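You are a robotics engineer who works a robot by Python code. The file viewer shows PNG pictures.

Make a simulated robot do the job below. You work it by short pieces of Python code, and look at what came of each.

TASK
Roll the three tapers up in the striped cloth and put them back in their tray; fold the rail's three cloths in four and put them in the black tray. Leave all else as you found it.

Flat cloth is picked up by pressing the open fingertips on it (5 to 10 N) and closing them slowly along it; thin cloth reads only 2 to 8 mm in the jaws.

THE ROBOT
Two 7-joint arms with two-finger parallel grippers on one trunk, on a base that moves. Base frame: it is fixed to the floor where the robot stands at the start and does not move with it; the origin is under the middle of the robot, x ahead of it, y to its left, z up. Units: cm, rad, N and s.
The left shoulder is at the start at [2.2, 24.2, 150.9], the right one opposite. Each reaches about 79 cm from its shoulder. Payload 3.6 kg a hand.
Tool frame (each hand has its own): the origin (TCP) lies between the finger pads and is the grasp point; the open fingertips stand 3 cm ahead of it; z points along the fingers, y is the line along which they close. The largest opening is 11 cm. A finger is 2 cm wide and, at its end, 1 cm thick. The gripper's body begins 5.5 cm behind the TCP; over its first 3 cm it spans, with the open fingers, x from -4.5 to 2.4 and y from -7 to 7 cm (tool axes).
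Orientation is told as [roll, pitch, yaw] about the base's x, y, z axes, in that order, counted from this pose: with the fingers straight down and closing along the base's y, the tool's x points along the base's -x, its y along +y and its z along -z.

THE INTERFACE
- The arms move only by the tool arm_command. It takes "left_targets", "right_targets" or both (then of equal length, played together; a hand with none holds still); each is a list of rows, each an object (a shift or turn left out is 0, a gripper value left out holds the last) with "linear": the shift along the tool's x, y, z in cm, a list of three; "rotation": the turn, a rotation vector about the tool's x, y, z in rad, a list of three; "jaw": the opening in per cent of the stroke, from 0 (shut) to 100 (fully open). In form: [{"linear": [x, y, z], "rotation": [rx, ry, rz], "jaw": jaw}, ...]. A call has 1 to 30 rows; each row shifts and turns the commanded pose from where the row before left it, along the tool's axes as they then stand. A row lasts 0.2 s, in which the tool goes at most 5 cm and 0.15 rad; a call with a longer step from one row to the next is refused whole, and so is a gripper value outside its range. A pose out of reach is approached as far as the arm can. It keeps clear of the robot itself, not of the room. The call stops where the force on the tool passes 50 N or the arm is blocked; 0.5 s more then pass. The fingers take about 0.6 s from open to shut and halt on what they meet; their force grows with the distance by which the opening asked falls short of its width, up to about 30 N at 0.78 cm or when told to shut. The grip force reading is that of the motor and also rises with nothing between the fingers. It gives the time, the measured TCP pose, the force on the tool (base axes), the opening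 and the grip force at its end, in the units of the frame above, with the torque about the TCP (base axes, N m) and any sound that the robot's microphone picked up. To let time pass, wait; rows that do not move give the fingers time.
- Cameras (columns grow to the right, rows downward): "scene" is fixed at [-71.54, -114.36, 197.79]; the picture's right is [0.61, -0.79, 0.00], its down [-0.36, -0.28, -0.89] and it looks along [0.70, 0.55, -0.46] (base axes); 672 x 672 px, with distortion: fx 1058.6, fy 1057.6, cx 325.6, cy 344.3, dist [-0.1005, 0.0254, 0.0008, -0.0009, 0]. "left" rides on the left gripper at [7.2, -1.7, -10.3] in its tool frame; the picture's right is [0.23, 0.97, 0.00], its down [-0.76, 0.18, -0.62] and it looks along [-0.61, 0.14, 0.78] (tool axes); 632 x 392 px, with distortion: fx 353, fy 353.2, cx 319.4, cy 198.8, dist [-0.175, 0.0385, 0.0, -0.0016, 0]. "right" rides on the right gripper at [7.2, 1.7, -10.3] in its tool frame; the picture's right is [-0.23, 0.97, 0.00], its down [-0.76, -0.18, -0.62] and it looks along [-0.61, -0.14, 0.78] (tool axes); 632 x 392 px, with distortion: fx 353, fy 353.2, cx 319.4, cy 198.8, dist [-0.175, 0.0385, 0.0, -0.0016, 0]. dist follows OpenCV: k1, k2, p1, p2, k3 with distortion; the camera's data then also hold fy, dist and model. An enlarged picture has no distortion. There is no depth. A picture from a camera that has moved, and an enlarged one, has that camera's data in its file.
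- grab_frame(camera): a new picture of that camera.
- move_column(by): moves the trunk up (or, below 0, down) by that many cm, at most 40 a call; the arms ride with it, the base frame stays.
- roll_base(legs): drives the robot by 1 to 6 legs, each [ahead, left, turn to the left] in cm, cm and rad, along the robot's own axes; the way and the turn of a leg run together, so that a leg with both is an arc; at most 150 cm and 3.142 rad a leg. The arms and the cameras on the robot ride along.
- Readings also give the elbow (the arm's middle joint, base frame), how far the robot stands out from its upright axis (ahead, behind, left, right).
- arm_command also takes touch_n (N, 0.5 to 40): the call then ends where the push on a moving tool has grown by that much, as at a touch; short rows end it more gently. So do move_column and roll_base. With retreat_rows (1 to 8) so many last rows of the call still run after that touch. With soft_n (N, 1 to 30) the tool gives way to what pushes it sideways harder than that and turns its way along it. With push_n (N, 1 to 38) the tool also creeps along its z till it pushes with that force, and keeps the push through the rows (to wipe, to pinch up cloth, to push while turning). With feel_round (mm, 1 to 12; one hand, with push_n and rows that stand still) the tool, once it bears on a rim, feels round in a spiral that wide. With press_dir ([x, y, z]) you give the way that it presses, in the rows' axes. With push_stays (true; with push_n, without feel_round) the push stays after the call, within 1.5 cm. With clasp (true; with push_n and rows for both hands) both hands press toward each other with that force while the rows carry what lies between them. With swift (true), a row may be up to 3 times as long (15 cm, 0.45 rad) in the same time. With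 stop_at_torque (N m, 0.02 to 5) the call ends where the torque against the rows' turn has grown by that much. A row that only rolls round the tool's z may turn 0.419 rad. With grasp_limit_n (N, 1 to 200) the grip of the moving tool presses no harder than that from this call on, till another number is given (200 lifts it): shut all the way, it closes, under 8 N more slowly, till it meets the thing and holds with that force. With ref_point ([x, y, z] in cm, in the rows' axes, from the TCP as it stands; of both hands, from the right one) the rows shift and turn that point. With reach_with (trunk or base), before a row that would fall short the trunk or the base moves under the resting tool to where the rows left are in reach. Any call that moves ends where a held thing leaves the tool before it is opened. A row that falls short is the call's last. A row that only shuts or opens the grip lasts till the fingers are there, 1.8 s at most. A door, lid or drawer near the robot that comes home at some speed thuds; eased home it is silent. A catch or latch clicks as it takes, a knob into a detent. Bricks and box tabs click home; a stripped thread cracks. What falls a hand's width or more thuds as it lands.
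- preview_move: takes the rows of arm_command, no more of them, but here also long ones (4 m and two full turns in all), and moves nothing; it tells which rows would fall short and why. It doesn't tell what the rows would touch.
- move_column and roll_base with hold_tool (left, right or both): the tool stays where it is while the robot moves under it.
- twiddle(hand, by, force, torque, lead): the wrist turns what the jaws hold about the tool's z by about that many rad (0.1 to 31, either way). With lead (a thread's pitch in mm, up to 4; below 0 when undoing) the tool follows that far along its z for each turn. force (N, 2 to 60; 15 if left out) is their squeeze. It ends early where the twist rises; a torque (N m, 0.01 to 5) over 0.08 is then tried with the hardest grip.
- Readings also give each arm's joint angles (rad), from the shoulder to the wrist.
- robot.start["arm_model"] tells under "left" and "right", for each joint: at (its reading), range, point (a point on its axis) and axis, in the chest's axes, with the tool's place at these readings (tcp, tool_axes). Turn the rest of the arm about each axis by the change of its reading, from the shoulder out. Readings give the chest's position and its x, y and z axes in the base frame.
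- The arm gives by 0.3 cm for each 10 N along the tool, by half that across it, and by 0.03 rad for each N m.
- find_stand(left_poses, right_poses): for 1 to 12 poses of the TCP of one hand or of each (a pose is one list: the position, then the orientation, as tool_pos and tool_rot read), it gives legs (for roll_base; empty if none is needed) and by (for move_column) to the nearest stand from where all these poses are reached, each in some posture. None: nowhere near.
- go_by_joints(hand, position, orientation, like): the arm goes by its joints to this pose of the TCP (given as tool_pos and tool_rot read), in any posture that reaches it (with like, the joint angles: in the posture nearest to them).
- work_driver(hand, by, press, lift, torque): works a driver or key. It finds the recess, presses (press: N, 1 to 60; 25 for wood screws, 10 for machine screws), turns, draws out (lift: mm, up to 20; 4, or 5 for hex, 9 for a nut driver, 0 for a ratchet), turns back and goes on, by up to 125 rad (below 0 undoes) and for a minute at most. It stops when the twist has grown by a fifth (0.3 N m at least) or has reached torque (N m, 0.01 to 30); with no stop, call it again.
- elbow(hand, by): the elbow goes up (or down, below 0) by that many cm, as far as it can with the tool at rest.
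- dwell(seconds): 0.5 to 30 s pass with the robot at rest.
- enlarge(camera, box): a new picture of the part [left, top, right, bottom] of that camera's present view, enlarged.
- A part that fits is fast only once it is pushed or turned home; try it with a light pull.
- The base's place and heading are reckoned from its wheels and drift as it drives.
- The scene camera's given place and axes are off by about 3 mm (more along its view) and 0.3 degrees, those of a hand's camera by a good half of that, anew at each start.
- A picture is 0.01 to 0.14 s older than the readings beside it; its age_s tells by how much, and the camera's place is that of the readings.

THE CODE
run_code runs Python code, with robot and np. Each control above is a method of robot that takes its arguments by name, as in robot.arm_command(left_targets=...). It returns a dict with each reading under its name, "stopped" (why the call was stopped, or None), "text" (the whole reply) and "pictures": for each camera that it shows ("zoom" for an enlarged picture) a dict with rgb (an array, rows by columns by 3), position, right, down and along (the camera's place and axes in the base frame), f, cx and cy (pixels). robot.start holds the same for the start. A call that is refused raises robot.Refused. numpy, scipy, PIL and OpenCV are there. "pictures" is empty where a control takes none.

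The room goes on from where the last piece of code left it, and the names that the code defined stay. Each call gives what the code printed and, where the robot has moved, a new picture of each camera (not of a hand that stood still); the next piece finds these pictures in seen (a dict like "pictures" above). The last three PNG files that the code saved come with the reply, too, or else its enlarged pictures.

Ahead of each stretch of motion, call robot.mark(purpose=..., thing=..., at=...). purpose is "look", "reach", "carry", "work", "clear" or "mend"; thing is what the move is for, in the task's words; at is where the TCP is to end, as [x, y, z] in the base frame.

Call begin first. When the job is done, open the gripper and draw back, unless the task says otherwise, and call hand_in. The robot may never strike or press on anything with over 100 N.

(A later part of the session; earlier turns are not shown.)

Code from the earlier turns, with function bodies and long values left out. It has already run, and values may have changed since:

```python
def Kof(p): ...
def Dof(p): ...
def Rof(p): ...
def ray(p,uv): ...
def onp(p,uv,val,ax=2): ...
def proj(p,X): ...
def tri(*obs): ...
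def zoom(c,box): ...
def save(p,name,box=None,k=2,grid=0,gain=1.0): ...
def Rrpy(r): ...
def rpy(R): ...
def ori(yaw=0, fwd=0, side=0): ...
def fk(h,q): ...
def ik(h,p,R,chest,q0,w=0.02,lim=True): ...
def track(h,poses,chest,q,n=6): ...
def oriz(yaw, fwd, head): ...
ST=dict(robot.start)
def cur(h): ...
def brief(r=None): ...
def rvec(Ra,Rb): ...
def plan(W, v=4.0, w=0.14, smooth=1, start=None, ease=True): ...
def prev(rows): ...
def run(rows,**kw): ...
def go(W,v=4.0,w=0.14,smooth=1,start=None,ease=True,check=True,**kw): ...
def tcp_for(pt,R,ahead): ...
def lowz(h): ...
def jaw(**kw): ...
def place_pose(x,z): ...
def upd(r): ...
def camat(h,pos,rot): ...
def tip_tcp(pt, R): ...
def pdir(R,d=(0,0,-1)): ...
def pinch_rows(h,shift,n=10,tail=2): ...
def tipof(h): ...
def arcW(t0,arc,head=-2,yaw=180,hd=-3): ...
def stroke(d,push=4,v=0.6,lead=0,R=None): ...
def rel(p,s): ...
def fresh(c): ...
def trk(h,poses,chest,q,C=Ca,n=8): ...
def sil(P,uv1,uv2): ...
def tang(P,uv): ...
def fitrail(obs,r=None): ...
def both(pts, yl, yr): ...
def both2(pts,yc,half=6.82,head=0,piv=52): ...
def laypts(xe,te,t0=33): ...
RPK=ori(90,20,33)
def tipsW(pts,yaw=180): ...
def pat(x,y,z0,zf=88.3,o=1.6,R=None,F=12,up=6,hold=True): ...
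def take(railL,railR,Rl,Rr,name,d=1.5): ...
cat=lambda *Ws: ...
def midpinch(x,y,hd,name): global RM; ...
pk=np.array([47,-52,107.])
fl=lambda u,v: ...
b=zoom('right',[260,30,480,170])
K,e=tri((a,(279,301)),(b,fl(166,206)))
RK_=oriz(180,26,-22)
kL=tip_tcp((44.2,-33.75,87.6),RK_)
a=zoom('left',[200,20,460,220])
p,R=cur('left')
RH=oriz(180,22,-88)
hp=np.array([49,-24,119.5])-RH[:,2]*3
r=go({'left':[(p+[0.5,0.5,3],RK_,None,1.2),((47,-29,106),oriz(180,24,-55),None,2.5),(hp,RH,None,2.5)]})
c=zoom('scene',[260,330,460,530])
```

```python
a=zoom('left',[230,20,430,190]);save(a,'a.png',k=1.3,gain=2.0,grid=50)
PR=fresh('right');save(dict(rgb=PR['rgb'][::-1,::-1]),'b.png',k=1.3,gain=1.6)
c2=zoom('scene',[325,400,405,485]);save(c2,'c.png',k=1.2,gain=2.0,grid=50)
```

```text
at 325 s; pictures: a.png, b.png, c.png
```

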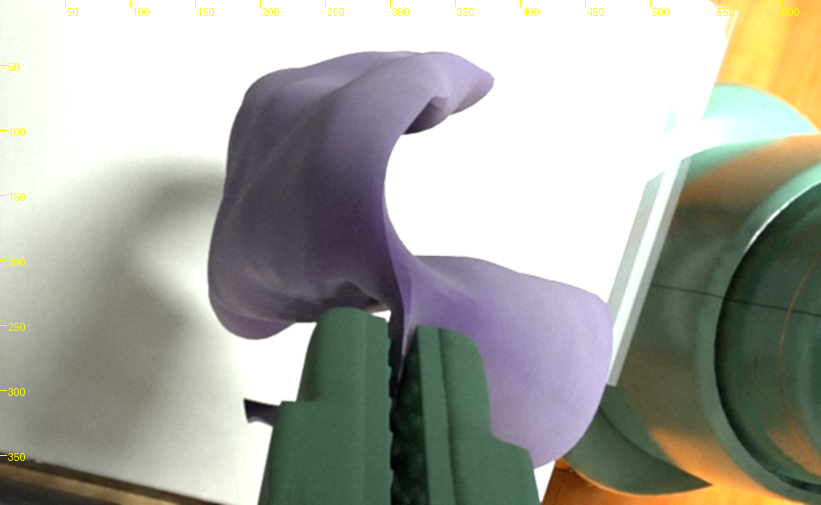

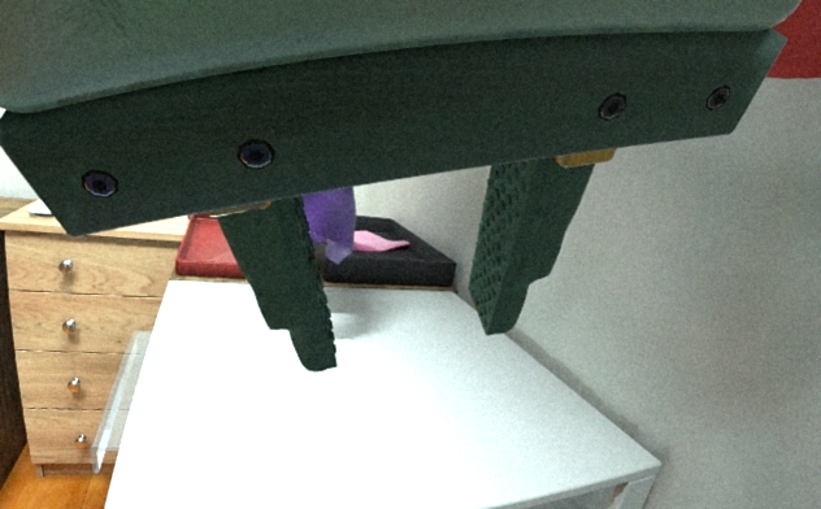

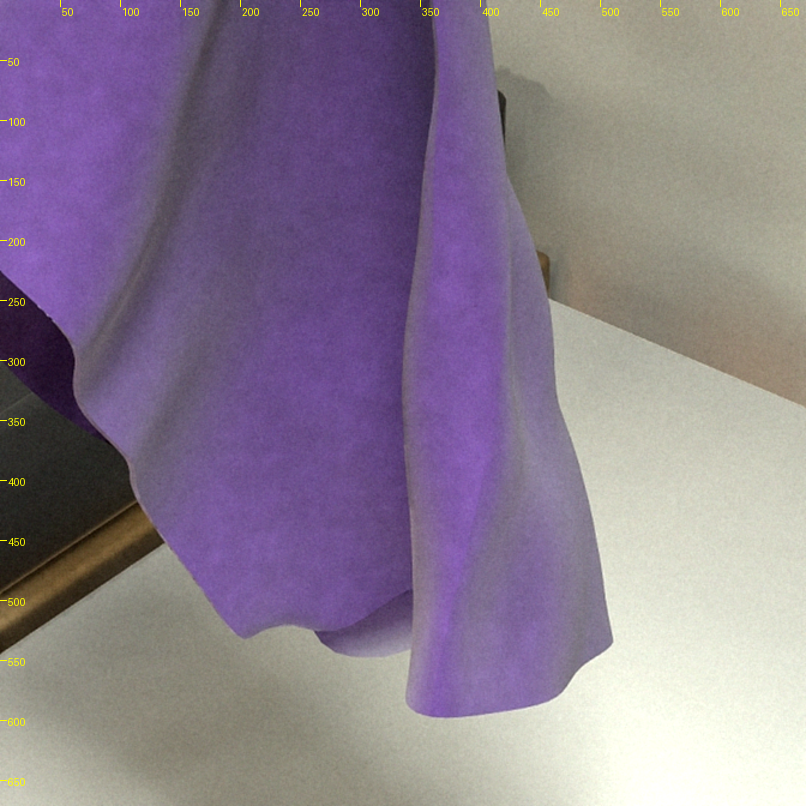

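```python
for u in [(379,62),(342,78),(310,102)]: print(u,*tri((a,u),(c2,(343,590))))
for u in [(200,60),(260,45)]: print(u,*tri((a,u),(c2,(510,535))))
for u in [(340,262),(327,257),(355,245)]: print('R',u,*tri((PR,fl(*u)),(c2,(343,590))),*tri((PR,fl(*u)),(c2,(510,535))))
print('near lobe',*tri((a,(440,345)),(c,(166,273))))
b=zoom('right',[330,170,440,260]);save(dict(rgb=b['rgb'][::-1,::-1]),'b.png',k=1.3,gain=2.0)
```

```text
(379, 62) [ 45.6  -31.7  100.53] [0.06, 0.06]
(342, 78) [ 46.82 -30.84  99.52] [0.07, 0.07]
(310, 102) [ 47.94 -29.83  98.49] [0.11, 0.11]
(200, 60) [ 53.14 -30.43  97.35] [0.18, 0.18]
(260, 45) [ 50.86 -31.66  99.04] [0.44, 0.44]
R (340, 262) [ 51.64 -27.34  95.45] [0.02, 0.02] [ 51.   -31.75  97.77] [1.11, 1.11]
R (327, 257) [ 50.17 -28.31  96.39] [0.24, 0.24] [ 49.67 -32.61  98.61] [1.29, 1.29]
R (355, 245) [ 52.24 -27.39  96.39] [1.09, 1.09] [ 51.68 -31.59  98.5 ] [0.11, 0.11]
near lobe [ 42.77 -22.18 110.34] [0.02, 0.02]
at 325 s; pictures: b.png
```

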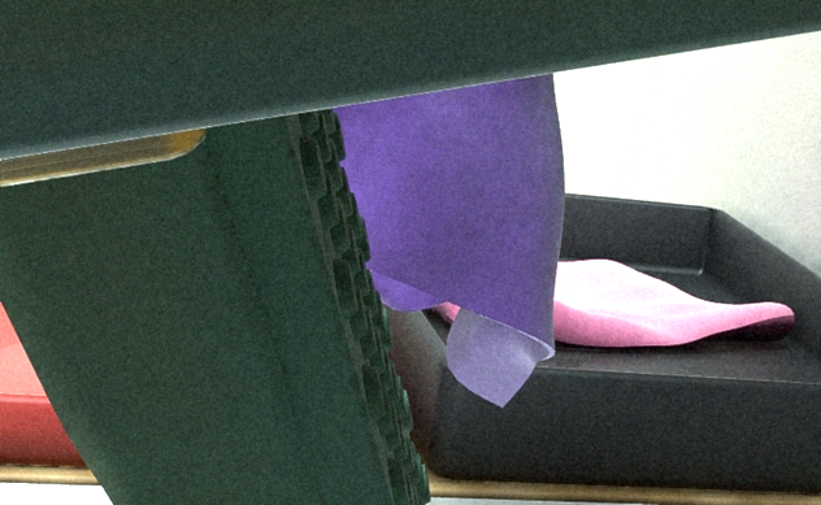

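```python
RH2=oriz(180,22,-28);hp2=np.array([47,-22,120.5])-RH2[:,2]*3
RR=oriz(0,76,69);gR=np.array([52,-28,104.5])
W={'left':[(hp2,RH2)],'right':[(gR-RR[:,2]*13,RR,6)]}
print(prev(plan(W)))
r=go(W,w=0.11);brief(r)
r=upd(robot.dwell(seconds=1))
c=zoom('scene',[280,340,460,520]);save(c,'c.png',k=1.2,gain=1.8,grid=50)
```

```text
every row is in reach
stopped: None t 328.0
left [45.99, -21.48, 123.18] [-0.003, 0.384, 2.648] F [0.0, -0.3, -0.3] open 0.32 g 17.6 q [2.426, 0.543, -1.799, 1.852, -1.653, 1.539, 0.323] el [27.8, 8.2, 139.1]
right [47.43, -39.78, 107.54] [-0.014, -1.326, 1.215] F [1.7, 2.0, -2.2] open 5.95 g 0.1 q [1.494, 1.079, -1.625, 2.091, 2.461, -0.211, -1.023] el [23.8, -80.0, 117.21]
at 329 s; pictures: scene, right, left, c.png
```

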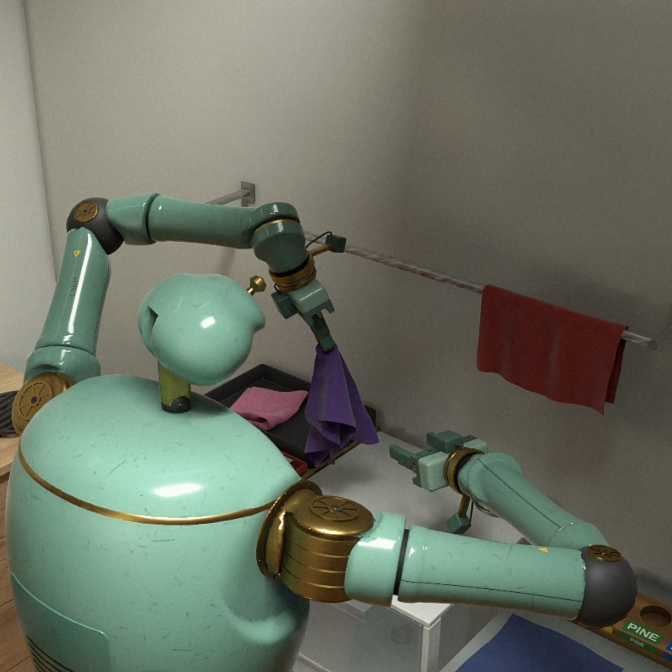

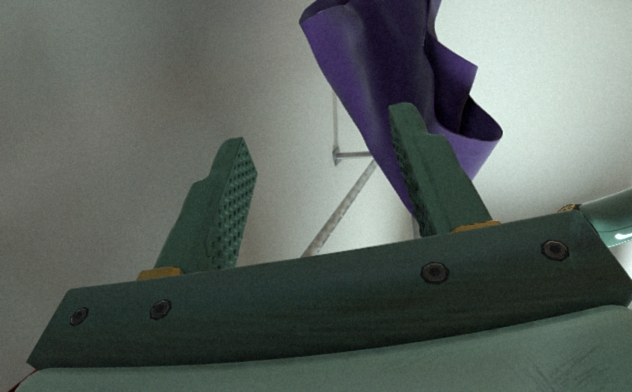

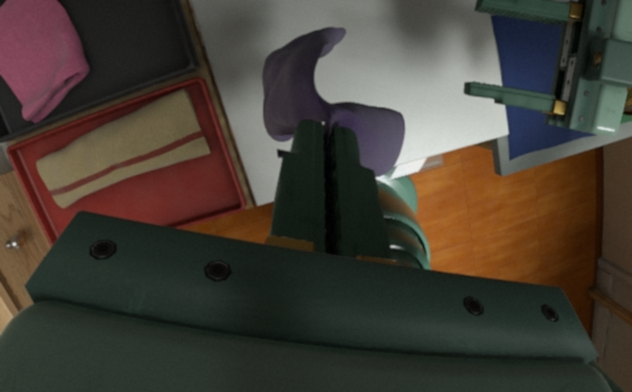

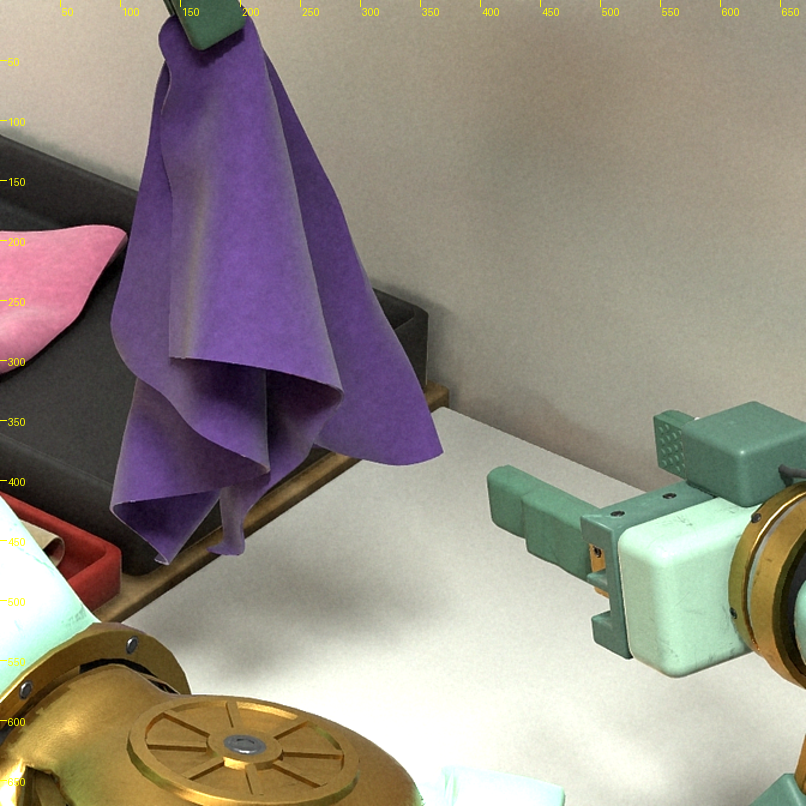

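```python
PL,PR=seen['left'],seen['right']
K,e=tri((PR,(300,22)),(PL,(346,32)),(c,(368,377)));print(K,e)
K2,e=tri((PR,(300,22)),(c,(368,377)));print(K2,e)
print('in right frame',onp(PR,(300,22),K[1],1))
for u in [(345,315),(320,265),(300,220)]:
    best=min([(tri((PR,(300+(374-300)*s_-6*np.sin(np.pi*s_),22+(164-22)*s_)),(c,u))) for s_ in np.linspace(0,1,60)],key=lambda r:r[1][0]);print(u,*best)
for uv in [(325,29),(300,39),(275,52),(325,53)]: print(onp(PL,uv,K[2]))
b=zoom('right',[270,0,470,130]);save(dict(rgb=b['rgb'][::-1,::-1]),'b.png',k=1.3,gain=2.2)
```

```text
[ 53.1  -28.15 101.58] [0.58, 0.19, 0.6]
[ 52.63 -28.75 101.82] [0.52, 0.52]
in right frame [ 52.48 -28.15 101.44]
(345, 315) [ 50.93 -28.99 106.46] [0.0, 0.0]
(320, 265) [ 50.8  -27.68 108.63] [0.01, 0.01]
(300, 220) [ 50.24 -26.94 110.9 ] [0.01, 0.01]
[ 53.95 -26.18 101.58]
[ 53.7  -23.73 101.58]
[ 53.22 -21.2  101.58]
[ 51.87 -25.58 101.58]
at 329 s; pictures: b.png
```

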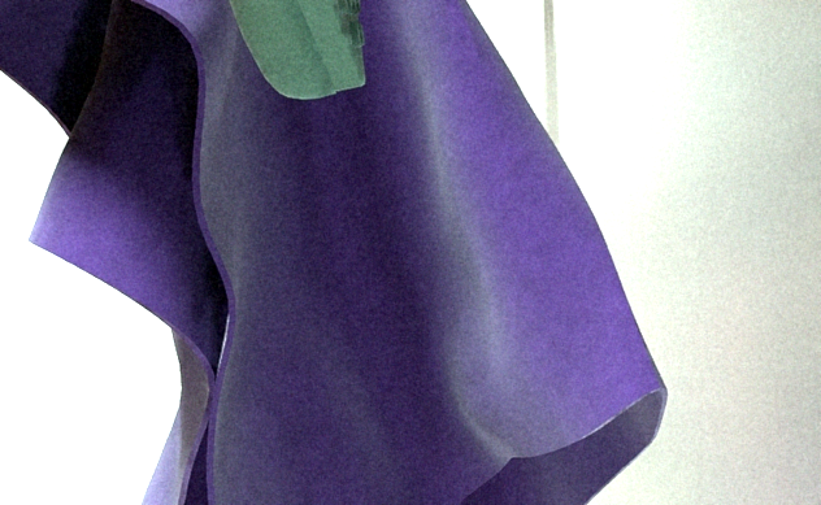

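```python
RR=oriz(0,80,80);tR_=np.array([51.9,-25.7,104.0]);gR=tR_-RR[:,2]*3
robot.mark(purpose='mend',thing='purple cloth',at=gR.tolist())
r=go({'right':[(gR-RR[:,2]*5,RR,6),(gR,RR,6,1.5)]},v=2.5);brief(r)
b=zoom('right',[200,20,460,200]);save(dict(rgb=b['rgb'][::-1,::-1]),'b.png',k=1.2,gain=2.0)
```

```text
stopped: None t 331.4
left [46.01, -21.5, 123.17] [-0.004, 0.382, 2.646] F [-0.5, 0.1, -0.2] open 0.32 g 17.7 q [2.423, 0.543, -1.801, 1.854, -1.655, 1.536, 0.323] el [27.81, 8.2, 139.2]
right [51.45, -28.59, 104.53] [-0.005, -1.389, 1.402] F [1.8, 2.1, -1.9] open 5.95 g 0.1 q [1.201, 0.637, -1.307, 1.702, 2.395, -0.487, -1.007] el [30.7, -70.11, 108.91]
at 331 s; pictures: scene, right, b.png
```

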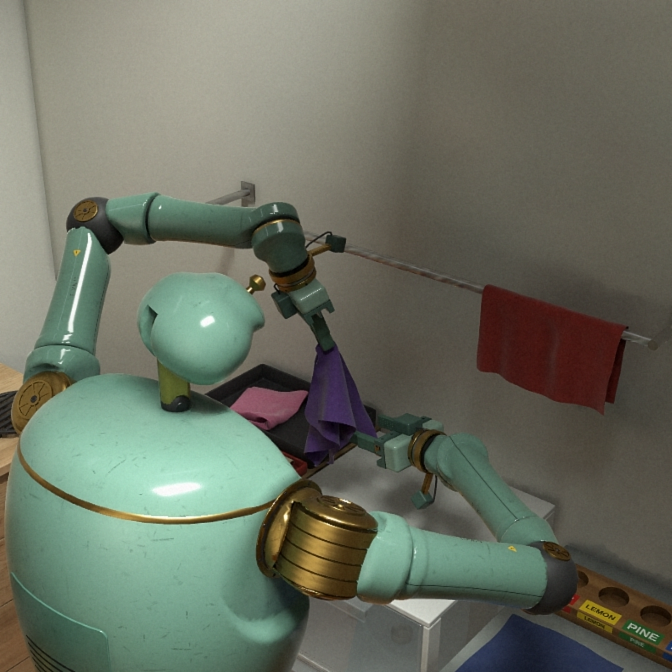

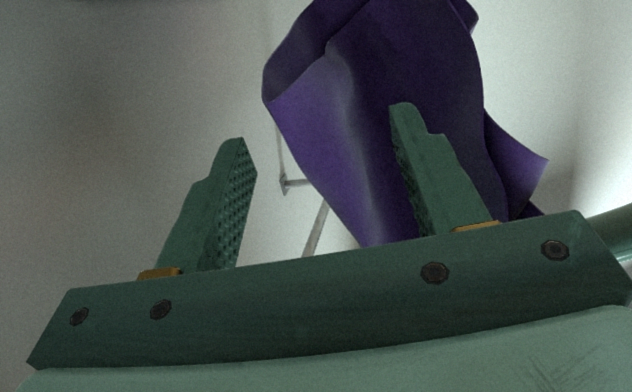

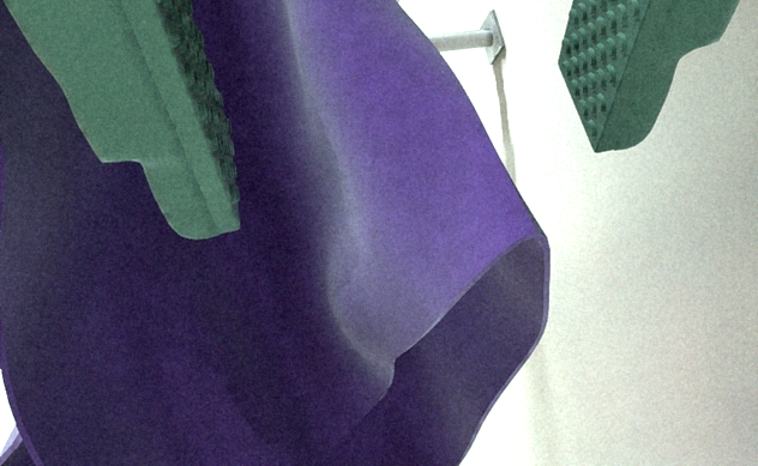

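```python
a=zoom('left',[230,0,480,160]);save(a,'a.png',k=1.3,gain=1.8,grid=50)
c=zoom('scene',[330,390,410,470]);save(c,'c.png',k=1.1,gain=1.8,grid=50)
PR2=seen['right']
print(*tri((PR,(300,22)),(PR2,(263,98))),*tri((PR,(322,11)),(PR2,(325,53))))
```

```text
[ 52.81 -27.68 101.42] [0.09, 0.09] [ 50.7  -27.58 100.75] [0.48, 0.48]
at 331 s; pictures: a.png, c.png
```

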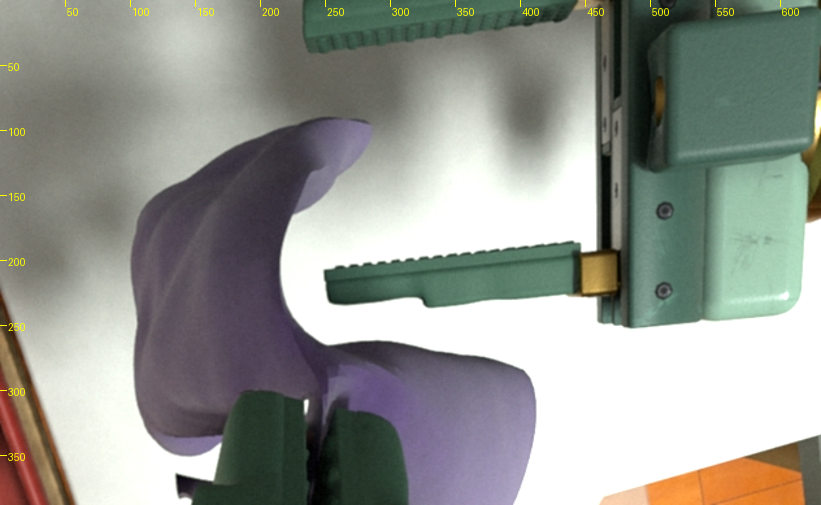

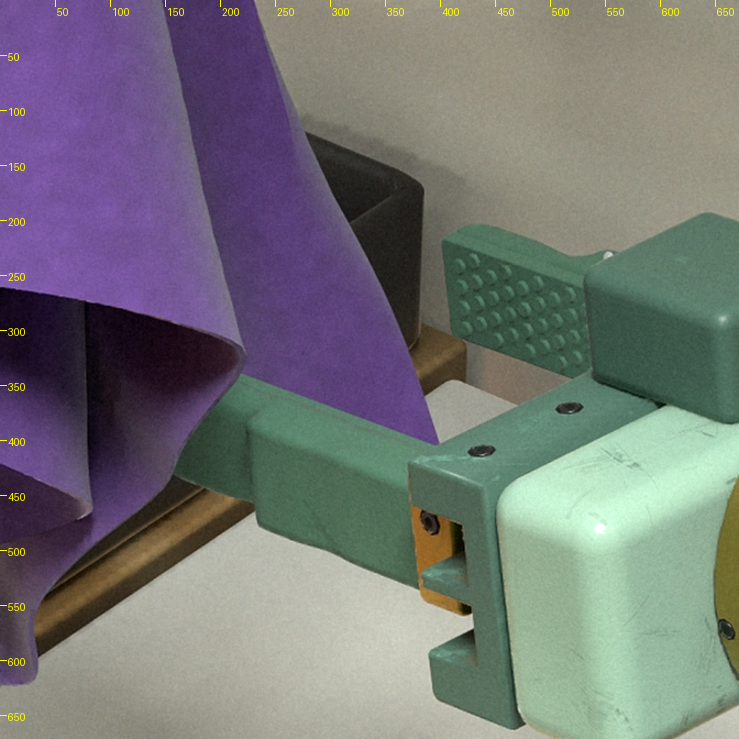

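```python
p,R=cur('right')
r=go({'right':[(p+R[:,2]*1.8+[0.2,0,-0.5],RR)]},v=0.7)
rows=[{'jaw':j} for j in (42,30,18,8,0)]
r=upd(robot.arm_command(right_targets=rows,grasp_limit_n=20));r=upd(robot.dwell(seconds=0.5));brief(r)
assert 0.19<ST['right_opening']<0.7
tl=cur('left')[0]+cur('left')[1][:,2]*3;tr=cur('right')[0]+cur('right')[1][:,2]*3
print(tl,tr,np.linalg.norm(tl-tr))
def T(pt,R,o=None,v=2.5): return (np.array(pt,float)-R[:,2]*3,R,o,v)
W={'left':[T((49,-20,117),oriz(180,22,-58)),T((52,-20,111),ori(90,18,-15))],'right':[T((52,-31.5,106.5),ori(90,12,45)),T((52,-37,110.5),ori(90,18,5))]}
r=go(W,w=0.1);brief(r)
c=zoom('scene',[290,360,470,540]);save(c,'c.png',k=1.2,gain=1.8,grid=50)
```

```text
stopped: None t 336.7
left [46.0, -21.49, 123.17] [-0.004, 0.382, 2.646] F [-0.3, 0.2, -0.2] open 0.32 g 18.2 q [2.423, 0.543, -1.801, 1.854, -1.655, 1.536, 0.323] el [27.81, 8.2, 139.2]
right [51.92, -26.85, 103.76] [0.036, -1.401, 1.361] F [1.8, 2.3, -1.6] open 0.28 g 18.6 q [1.178, 0.574, -1.293, 1.649, 2.382, -0.485, -1.019] el [31.19, -68.39, 107.89]
[ 46.99 -22.01 120.39] [ 52.43 -23.94 103.25] 18.07877891322631
stopped: None t 340.4
left [51.1, -19.28, 113.81] [-0.309, 0.265, 1.576] F [-0.1, -0.3, 0.1] open 0.28 g 18.1 q [2.192, 0.618, -1.873, 1.834, -1.744, 1.309, -0.707] el [30.5, 10.3, 133.1]
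right [51.09, -37.25, 113.34] [-0.314, -0.087, 1.569] F [-0.1, 0.9, -0.3] open 0.28 g 18.6 q [2.402, 0.363, -2.136, 1.768, 2.244, -1.216, 0.012] el [30.71, -62.59, 139.21]
at 341 s; pictures: scene, right, left, c.png
```

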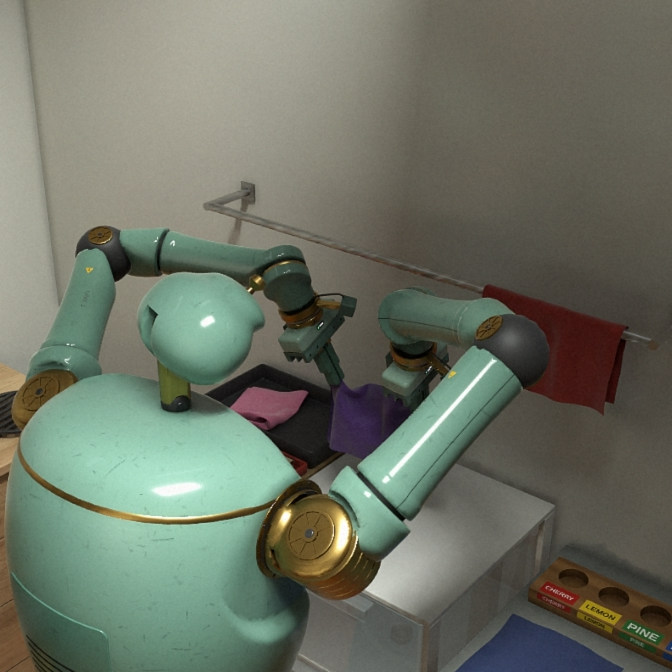

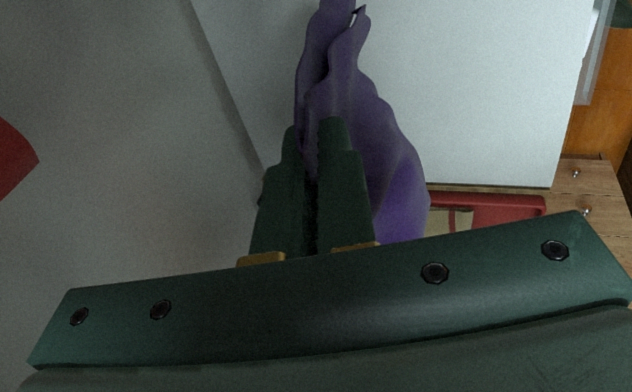

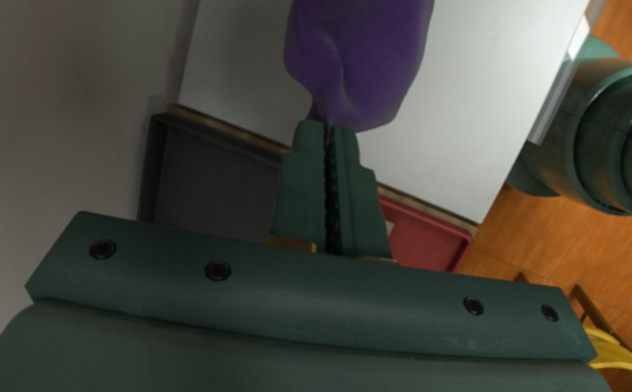

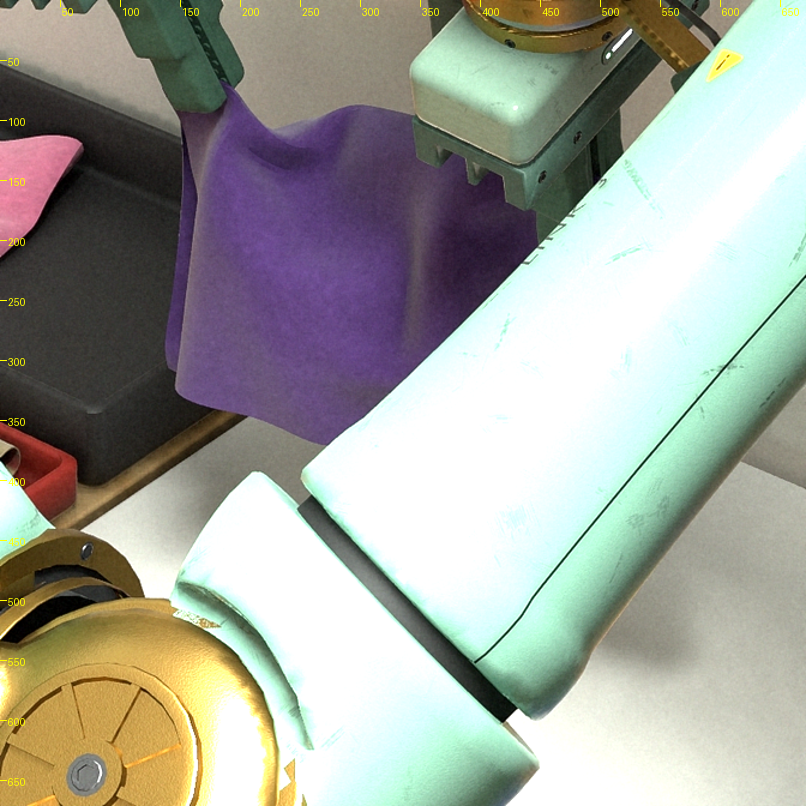

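```python
W={'left':[T((52,-17.8,111.2),ori(90,18,-15),None,0.4)],'right':[T((52,-38.6,110.5),ori(90,18,5),None,0.4)]}
r=go(W,ease=False,touch_n=2.5);brief(r)
c=zoom('scene',[290,360,470,540]);save(c,'c.png',k=1.2,gain=1.8,grid=50)
```

```text
stopped: None t 343.4
left [51.04, -17.1, 113.97] [-0.316, 0.264, 1.566] F [-0.2, -2.4, 0.2] open 0.28 g 17.4 q [2.203, 0.679, -1.88, 1.857, -1.74, 1.318, -0.761] el [29.5, 12.01, 132.82]
right [51.04, -38.74, 113.32] [-0.314, -0.089, 1.571] F [-0.1, 2.3, -0.3] open 0.28 g 17.9 q [2.403, 0.41, -2.142, 1.792, 2.234, -1.222, -0.005] el [30.31, -64.01, 139.0]
at 344 s; pictures: scene, right, left, c.png
```

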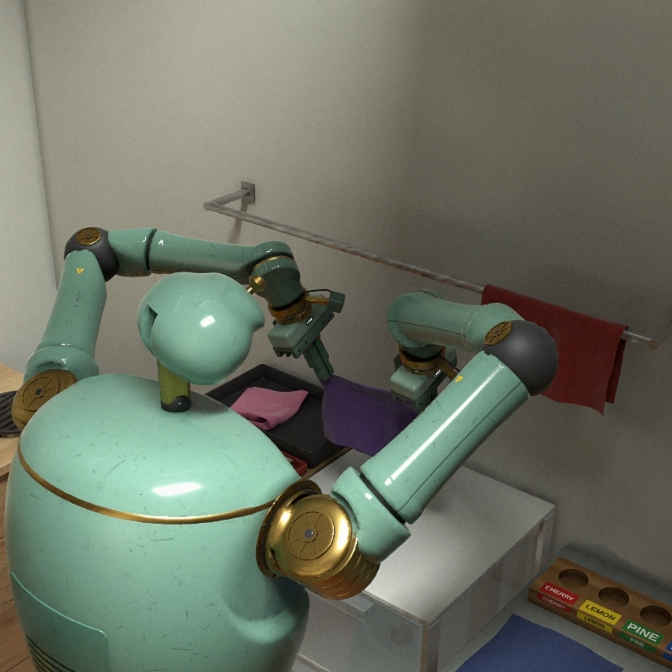

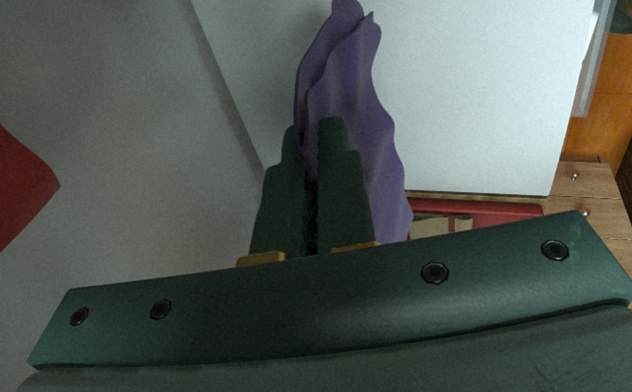

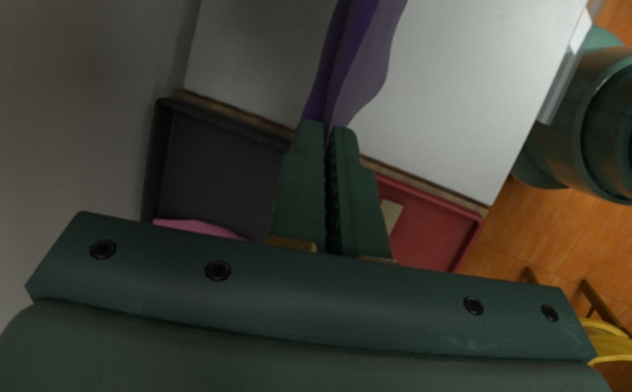

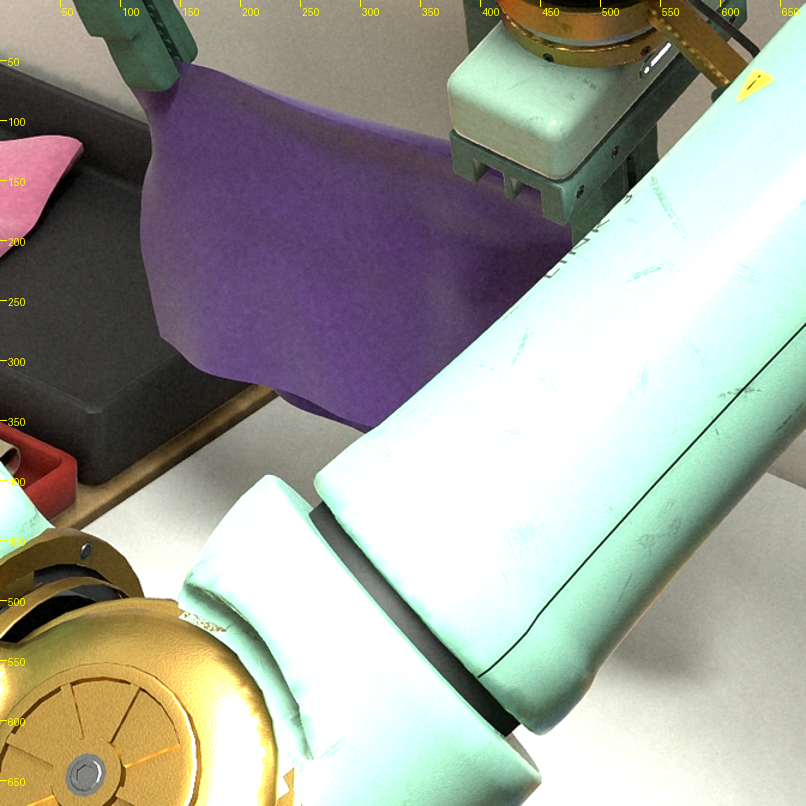

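```python
import inspect
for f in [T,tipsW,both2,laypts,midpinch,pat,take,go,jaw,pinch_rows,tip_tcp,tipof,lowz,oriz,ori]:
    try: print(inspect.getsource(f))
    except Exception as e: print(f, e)
for c in ['scene','left','right']:
    p=fresh(c); save(p,c+'_now',1.3,1.0)
print(cur('left'),cur('right'))
```

```text
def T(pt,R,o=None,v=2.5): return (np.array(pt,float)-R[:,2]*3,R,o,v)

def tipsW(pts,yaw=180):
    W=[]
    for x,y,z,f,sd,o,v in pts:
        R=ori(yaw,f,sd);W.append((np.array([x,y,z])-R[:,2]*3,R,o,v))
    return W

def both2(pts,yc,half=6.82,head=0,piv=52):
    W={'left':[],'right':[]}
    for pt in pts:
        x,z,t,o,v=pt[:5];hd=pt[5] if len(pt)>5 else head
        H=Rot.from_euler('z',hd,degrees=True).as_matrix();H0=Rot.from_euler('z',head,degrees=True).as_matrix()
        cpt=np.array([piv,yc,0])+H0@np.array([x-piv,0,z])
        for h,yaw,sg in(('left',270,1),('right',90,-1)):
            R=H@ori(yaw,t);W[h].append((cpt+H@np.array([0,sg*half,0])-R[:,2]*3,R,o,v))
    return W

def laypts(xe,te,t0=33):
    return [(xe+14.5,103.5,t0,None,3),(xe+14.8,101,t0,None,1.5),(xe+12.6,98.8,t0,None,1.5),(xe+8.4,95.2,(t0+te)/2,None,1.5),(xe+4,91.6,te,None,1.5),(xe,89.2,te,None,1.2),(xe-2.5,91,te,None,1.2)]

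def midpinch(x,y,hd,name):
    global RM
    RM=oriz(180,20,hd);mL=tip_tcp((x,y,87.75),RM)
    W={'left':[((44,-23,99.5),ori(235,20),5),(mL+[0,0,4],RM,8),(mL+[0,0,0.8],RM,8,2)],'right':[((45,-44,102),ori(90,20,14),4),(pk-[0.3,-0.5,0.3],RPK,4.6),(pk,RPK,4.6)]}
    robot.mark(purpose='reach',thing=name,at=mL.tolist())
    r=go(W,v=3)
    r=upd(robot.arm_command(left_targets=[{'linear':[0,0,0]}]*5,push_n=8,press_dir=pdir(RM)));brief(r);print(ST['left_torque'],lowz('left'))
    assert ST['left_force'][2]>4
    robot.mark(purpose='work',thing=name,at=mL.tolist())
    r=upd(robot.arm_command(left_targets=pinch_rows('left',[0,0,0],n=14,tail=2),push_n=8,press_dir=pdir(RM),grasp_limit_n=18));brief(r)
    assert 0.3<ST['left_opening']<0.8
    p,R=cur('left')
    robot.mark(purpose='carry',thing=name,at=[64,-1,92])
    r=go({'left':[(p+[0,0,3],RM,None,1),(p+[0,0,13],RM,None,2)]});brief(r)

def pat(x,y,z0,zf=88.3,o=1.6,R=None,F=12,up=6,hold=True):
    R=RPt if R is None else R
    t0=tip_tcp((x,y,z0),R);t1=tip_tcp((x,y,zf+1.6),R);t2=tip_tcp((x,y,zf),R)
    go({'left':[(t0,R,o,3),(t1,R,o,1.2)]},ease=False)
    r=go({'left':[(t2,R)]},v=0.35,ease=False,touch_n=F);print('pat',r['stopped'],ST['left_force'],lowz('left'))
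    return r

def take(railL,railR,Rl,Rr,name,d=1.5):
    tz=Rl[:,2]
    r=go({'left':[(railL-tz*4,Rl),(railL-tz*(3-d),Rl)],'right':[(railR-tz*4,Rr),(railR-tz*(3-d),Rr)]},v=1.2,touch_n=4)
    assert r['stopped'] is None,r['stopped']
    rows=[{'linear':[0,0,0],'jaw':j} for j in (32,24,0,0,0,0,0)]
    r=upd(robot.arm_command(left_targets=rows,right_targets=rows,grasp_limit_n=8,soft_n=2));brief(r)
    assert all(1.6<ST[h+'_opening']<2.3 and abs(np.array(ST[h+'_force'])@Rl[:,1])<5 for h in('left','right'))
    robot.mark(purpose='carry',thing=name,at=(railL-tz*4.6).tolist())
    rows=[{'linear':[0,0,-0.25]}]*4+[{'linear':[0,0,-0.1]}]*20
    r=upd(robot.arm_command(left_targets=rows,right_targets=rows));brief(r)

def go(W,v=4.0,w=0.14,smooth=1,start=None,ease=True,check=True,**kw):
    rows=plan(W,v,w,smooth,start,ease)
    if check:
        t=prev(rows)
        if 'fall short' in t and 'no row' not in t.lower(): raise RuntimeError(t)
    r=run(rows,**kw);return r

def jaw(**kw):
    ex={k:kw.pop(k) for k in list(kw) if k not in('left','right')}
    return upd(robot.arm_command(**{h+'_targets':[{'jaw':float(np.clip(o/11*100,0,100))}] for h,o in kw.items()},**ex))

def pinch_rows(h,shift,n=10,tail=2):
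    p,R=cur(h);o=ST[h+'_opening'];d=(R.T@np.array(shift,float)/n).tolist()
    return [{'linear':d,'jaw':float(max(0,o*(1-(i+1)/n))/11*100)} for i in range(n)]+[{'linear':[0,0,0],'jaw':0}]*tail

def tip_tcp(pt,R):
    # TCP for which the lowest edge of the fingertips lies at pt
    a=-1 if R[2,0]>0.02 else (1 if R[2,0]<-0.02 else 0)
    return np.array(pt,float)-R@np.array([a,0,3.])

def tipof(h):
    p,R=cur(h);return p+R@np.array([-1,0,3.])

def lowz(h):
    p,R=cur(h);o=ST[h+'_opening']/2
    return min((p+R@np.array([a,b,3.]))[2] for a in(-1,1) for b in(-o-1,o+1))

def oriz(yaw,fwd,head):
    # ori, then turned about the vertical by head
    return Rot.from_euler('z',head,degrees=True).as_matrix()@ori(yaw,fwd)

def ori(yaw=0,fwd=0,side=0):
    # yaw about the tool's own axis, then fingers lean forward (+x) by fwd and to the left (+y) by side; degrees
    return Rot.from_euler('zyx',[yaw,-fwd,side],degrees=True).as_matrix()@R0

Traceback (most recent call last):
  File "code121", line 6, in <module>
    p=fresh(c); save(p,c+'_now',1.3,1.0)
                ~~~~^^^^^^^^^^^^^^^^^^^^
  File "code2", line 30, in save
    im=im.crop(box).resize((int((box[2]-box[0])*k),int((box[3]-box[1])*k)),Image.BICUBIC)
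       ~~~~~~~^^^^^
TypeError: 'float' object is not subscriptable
at 345 s; pictures: none, as the robot has not moved
```

```python
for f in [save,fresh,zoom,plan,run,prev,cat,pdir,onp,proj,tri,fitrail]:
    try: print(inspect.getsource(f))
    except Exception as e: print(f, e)
for c in ['scene','left','right']:
    p=fresh(c); save(p,c+'_now',k=1.3)
print(cur('left'),cur('right'))
```

```text
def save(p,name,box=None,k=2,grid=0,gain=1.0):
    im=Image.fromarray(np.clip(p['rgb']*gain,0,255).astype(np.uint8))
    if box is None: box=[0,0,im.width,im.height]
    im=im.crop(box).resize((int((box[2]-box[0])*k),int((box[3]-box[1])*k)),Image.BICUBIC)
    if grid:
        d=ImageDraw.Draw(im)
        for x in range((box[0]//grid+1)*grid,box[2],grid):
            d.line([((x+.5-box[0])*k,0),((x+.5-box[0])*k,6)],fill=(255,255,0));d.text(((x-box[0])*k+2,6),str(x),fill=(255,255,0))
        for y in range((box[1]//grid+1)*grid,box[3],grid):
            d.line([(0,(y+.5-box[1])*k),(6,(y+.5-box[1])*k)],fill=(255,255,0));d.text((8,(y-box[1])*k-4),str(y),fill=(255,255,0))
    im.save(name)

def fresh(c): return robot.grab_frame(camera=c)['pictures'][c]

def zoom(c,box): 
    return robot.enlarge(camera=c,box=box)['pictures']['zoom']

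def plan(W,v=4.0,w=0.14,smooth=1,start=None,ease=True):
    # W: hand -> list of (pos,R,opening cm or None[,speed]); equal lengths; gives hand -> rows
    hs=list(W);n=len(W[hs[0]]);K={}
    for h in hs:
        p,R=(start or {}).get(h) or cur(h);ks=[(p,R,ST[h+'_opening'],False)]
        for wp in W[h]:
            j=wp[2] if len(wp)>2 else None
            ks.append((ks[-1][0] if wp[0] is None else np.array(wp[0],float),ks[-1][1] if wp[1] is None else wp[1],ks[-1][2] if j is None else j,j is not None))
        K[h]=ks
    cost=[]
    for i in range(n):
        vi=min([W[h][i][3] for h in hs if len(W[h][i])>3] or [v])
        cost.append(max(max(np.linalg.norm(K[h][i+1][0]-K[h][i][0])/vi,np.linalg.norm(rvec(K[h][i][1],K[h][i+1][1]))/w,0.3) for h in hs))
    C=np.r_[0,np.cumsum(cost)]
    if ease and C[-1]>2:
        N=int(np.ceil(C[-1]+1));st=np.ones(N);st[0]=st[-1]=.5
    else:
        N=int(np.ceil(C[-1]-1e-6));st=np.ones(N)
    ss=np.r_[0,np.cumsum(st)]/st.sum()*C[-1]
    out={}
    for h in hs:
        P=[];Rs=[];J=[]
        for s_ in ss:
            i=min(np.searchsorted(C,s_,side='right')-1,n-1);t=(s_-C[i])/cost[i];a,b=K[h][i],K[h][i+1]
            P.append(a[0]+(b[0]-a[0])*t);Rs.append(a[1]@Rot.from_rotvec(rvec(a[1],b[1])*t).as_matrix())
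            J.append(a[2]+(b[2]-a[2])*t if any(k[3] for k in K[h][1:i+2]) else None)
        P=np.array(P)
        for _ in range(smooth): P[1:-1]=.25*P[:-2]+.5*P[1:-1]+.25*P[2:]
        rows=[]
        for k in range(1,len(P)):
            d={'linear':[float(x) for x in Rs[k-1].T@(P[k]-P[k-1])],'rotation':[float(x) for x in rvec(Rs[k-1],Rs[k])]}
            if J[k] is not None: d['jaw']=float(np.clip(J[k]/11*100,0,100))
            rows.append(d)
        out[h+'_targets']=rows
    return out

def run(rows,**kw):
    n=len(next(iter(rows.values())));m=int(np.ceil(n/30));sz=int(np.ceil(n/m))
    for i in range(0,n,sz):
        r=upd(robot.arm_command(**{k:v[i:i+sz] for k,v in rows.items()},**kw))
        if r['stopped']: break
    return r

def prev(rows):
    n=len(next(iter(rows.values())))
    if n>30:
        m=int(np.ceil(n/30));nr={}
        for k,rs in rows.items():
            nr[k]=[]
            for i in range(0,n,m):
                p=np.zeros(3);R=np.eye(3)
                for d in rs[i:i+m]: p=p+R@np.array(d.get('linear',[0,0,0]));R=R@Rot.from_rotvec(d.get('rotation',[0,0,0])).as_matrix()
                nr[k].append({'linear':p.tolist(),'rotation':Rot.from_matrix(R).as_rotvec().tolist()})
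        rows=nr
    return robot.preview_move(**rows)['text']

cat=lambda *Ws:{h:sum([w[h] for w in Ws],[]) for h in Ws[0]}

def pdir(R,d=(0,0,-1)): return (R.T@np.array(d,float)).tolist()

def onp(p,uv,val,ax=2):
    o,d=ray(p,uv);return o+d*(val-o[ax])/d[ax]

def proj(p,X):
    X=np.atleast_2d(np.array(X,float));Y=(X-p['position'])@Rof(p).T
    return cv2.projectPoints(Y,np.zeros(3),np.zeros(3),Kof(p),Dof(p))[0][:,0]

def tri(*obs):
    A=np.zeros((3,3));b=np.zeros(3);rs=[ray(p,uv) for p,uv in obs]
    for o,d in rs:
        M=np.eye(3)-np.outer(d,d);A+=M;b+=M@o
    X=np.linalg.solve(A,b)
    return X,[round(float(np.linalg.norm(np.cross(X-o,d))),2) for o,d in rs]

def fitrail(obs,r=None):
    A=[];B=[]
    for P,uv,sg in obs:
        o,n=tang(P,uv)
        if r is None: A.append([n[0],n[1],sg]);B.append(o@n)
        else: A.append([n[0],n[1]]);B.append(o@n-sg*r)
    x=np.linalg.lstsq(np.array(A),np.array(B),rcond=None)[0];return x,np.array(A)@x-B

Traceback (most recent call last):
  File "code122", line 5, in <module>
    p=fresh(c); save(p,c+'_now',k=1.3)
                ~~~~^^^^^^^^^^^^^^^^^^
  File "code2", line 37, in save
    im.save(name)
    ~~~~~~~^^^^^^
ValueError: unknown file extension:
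at 345 s; pictures: none, as the robot has not moved
```

```python
for c in ['scene','left','right']:
    p=fresh(c); save(p,c+'_now.png',k=1.3)
print(cur('left'),cur('right'))
print(ST['left_force'],ST['right_force'])
```

```text
(array([ 51.04, -17.1 , 113.97]), array([[-0.  , -0.95,  0.31],
       [-0.97, -0.08, -0.25],
       [ 0.26, -0.3 , -0.92]])) (array([ 51.04, -38.74, 113.32]), array([[ 0.  , -0.95,  0.31],
       [-1.  ,  0.03,  0.08],
       [-0.09, -0.31, -0.95]]))
[-0.2, -2.4, 0.2] [-0.1, 2.3, -0.3]
at 345 s; pictures: scene_now.png, left_now.png, right_now.png
```

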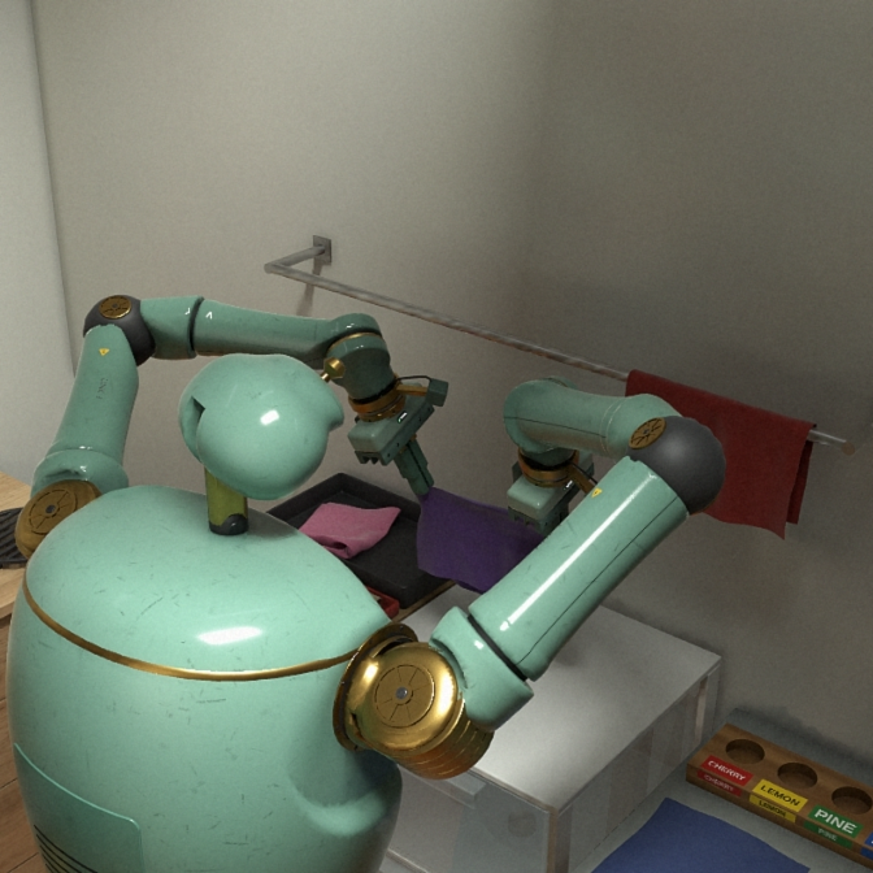

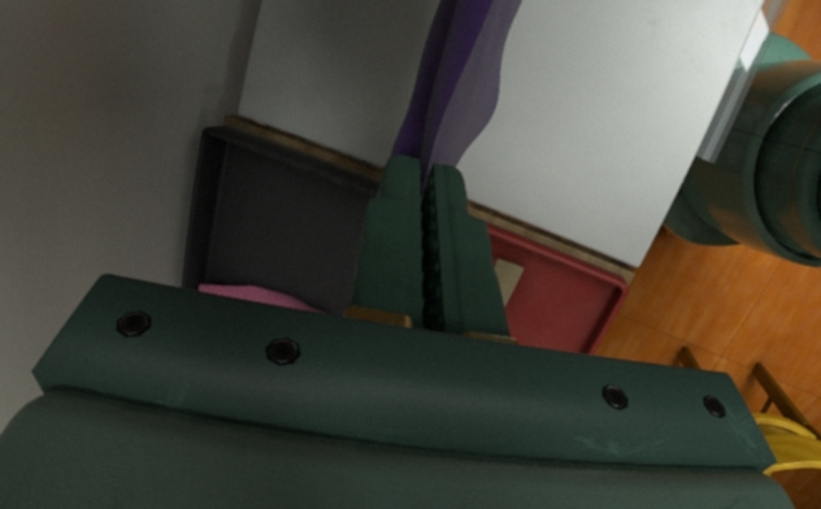

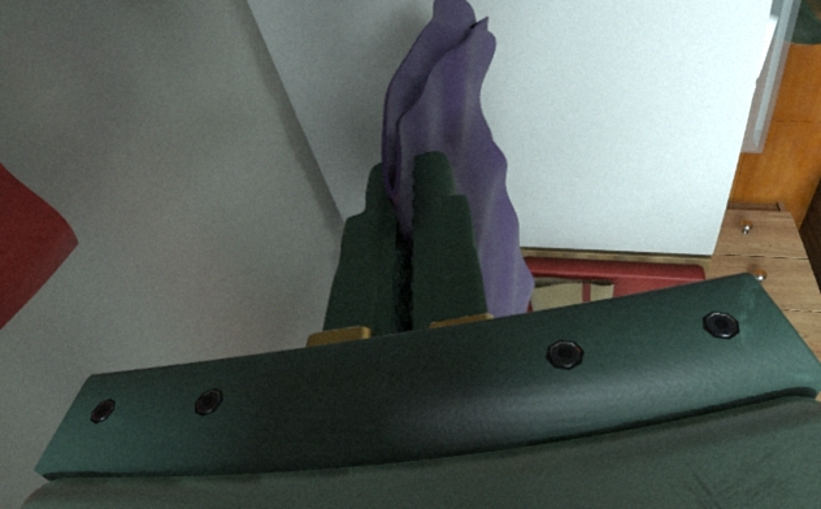

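```python
def lay2(pts):
    W={'left':[],'right':[]}
    for x,z,t,o,v in pts:
        W['left'].append(T((x,-18.2,z+0.3),ori(90,t,-15),o,v));W['right'].append(T((x,-38.8,z),ori(90,t,5),o,v))
    return W
LP=[(59.7,104.5,33,None,3),(60,101.7,33,None,1.5),(57.8,99.0,33,None,1.5),(53.6,95.2,30,None,1.5),(49.2,91.6,27,None,1.5),(45.2,89.2,27,None,1.2)]
RELS=[(44.6,89.5,27,1.6,0.4),(43.4,90,27,3,0.7),(42.6,91.5,25,3,1.2),(43.5,96,22,3,2.5)]
print(prev(plan(lay2(LP+RELS))))
print(pk,RPK)
```

```text
every row is in reach
[ 47. -52. 107.] [[ 0.   -0.94  0.34]
 [-0.84  0.19  0.51]
 [-0.54 -0.29 -0.79]]
at 345 s; pictures: scene
```

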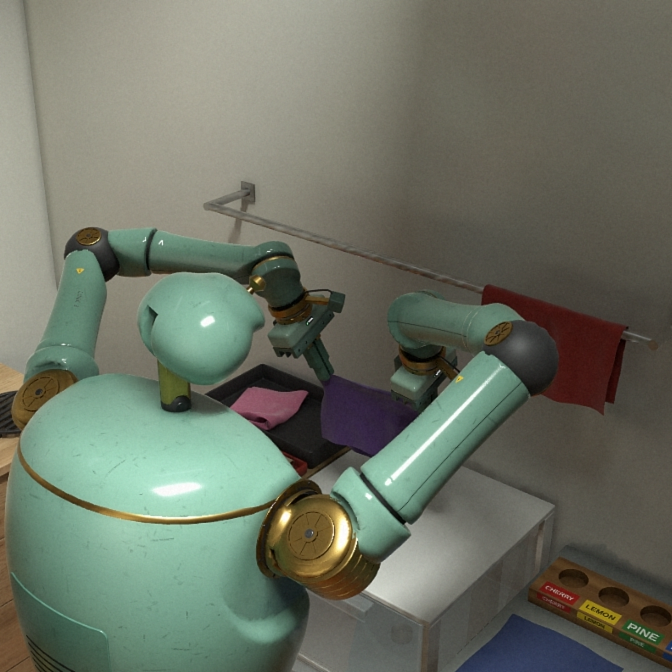

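```python
robot.mark(purpose='carry',thing='purple cloth',at=[43.9,-28.5,92])
r=go(lay2(LP),v=3,grasp_limit_n=20);brief(r)
print(ST['left_force'],ST['right_force'])
```

```text
stopped: None t 349.9
left [43.95, -17.52, 92.15] [-0.478, 0.262, 1.569] F [-0.2, -3.1, 1.9] open 0.32 g 18.4 q [1.763, 0.695, -2.124, 2.204, -2.742, 1.114, 0.047] el [31.79, 12.6, 121.41]
right [43.87, -39.17, 91.78] [-0.48, -0.088, 1.578] F [0.1, 4.0, -0.3] open 0.28 g 18.4 q [1.873, 0.433, -2.224, 2.149, 1.164, -1.253, 0.808] el [35.8, -64.79, 124.6]
[-0.2, -3.1, 1.9] [0.1, 4.0, -0.3]
at 350 s; pictures: scene, right, left
```

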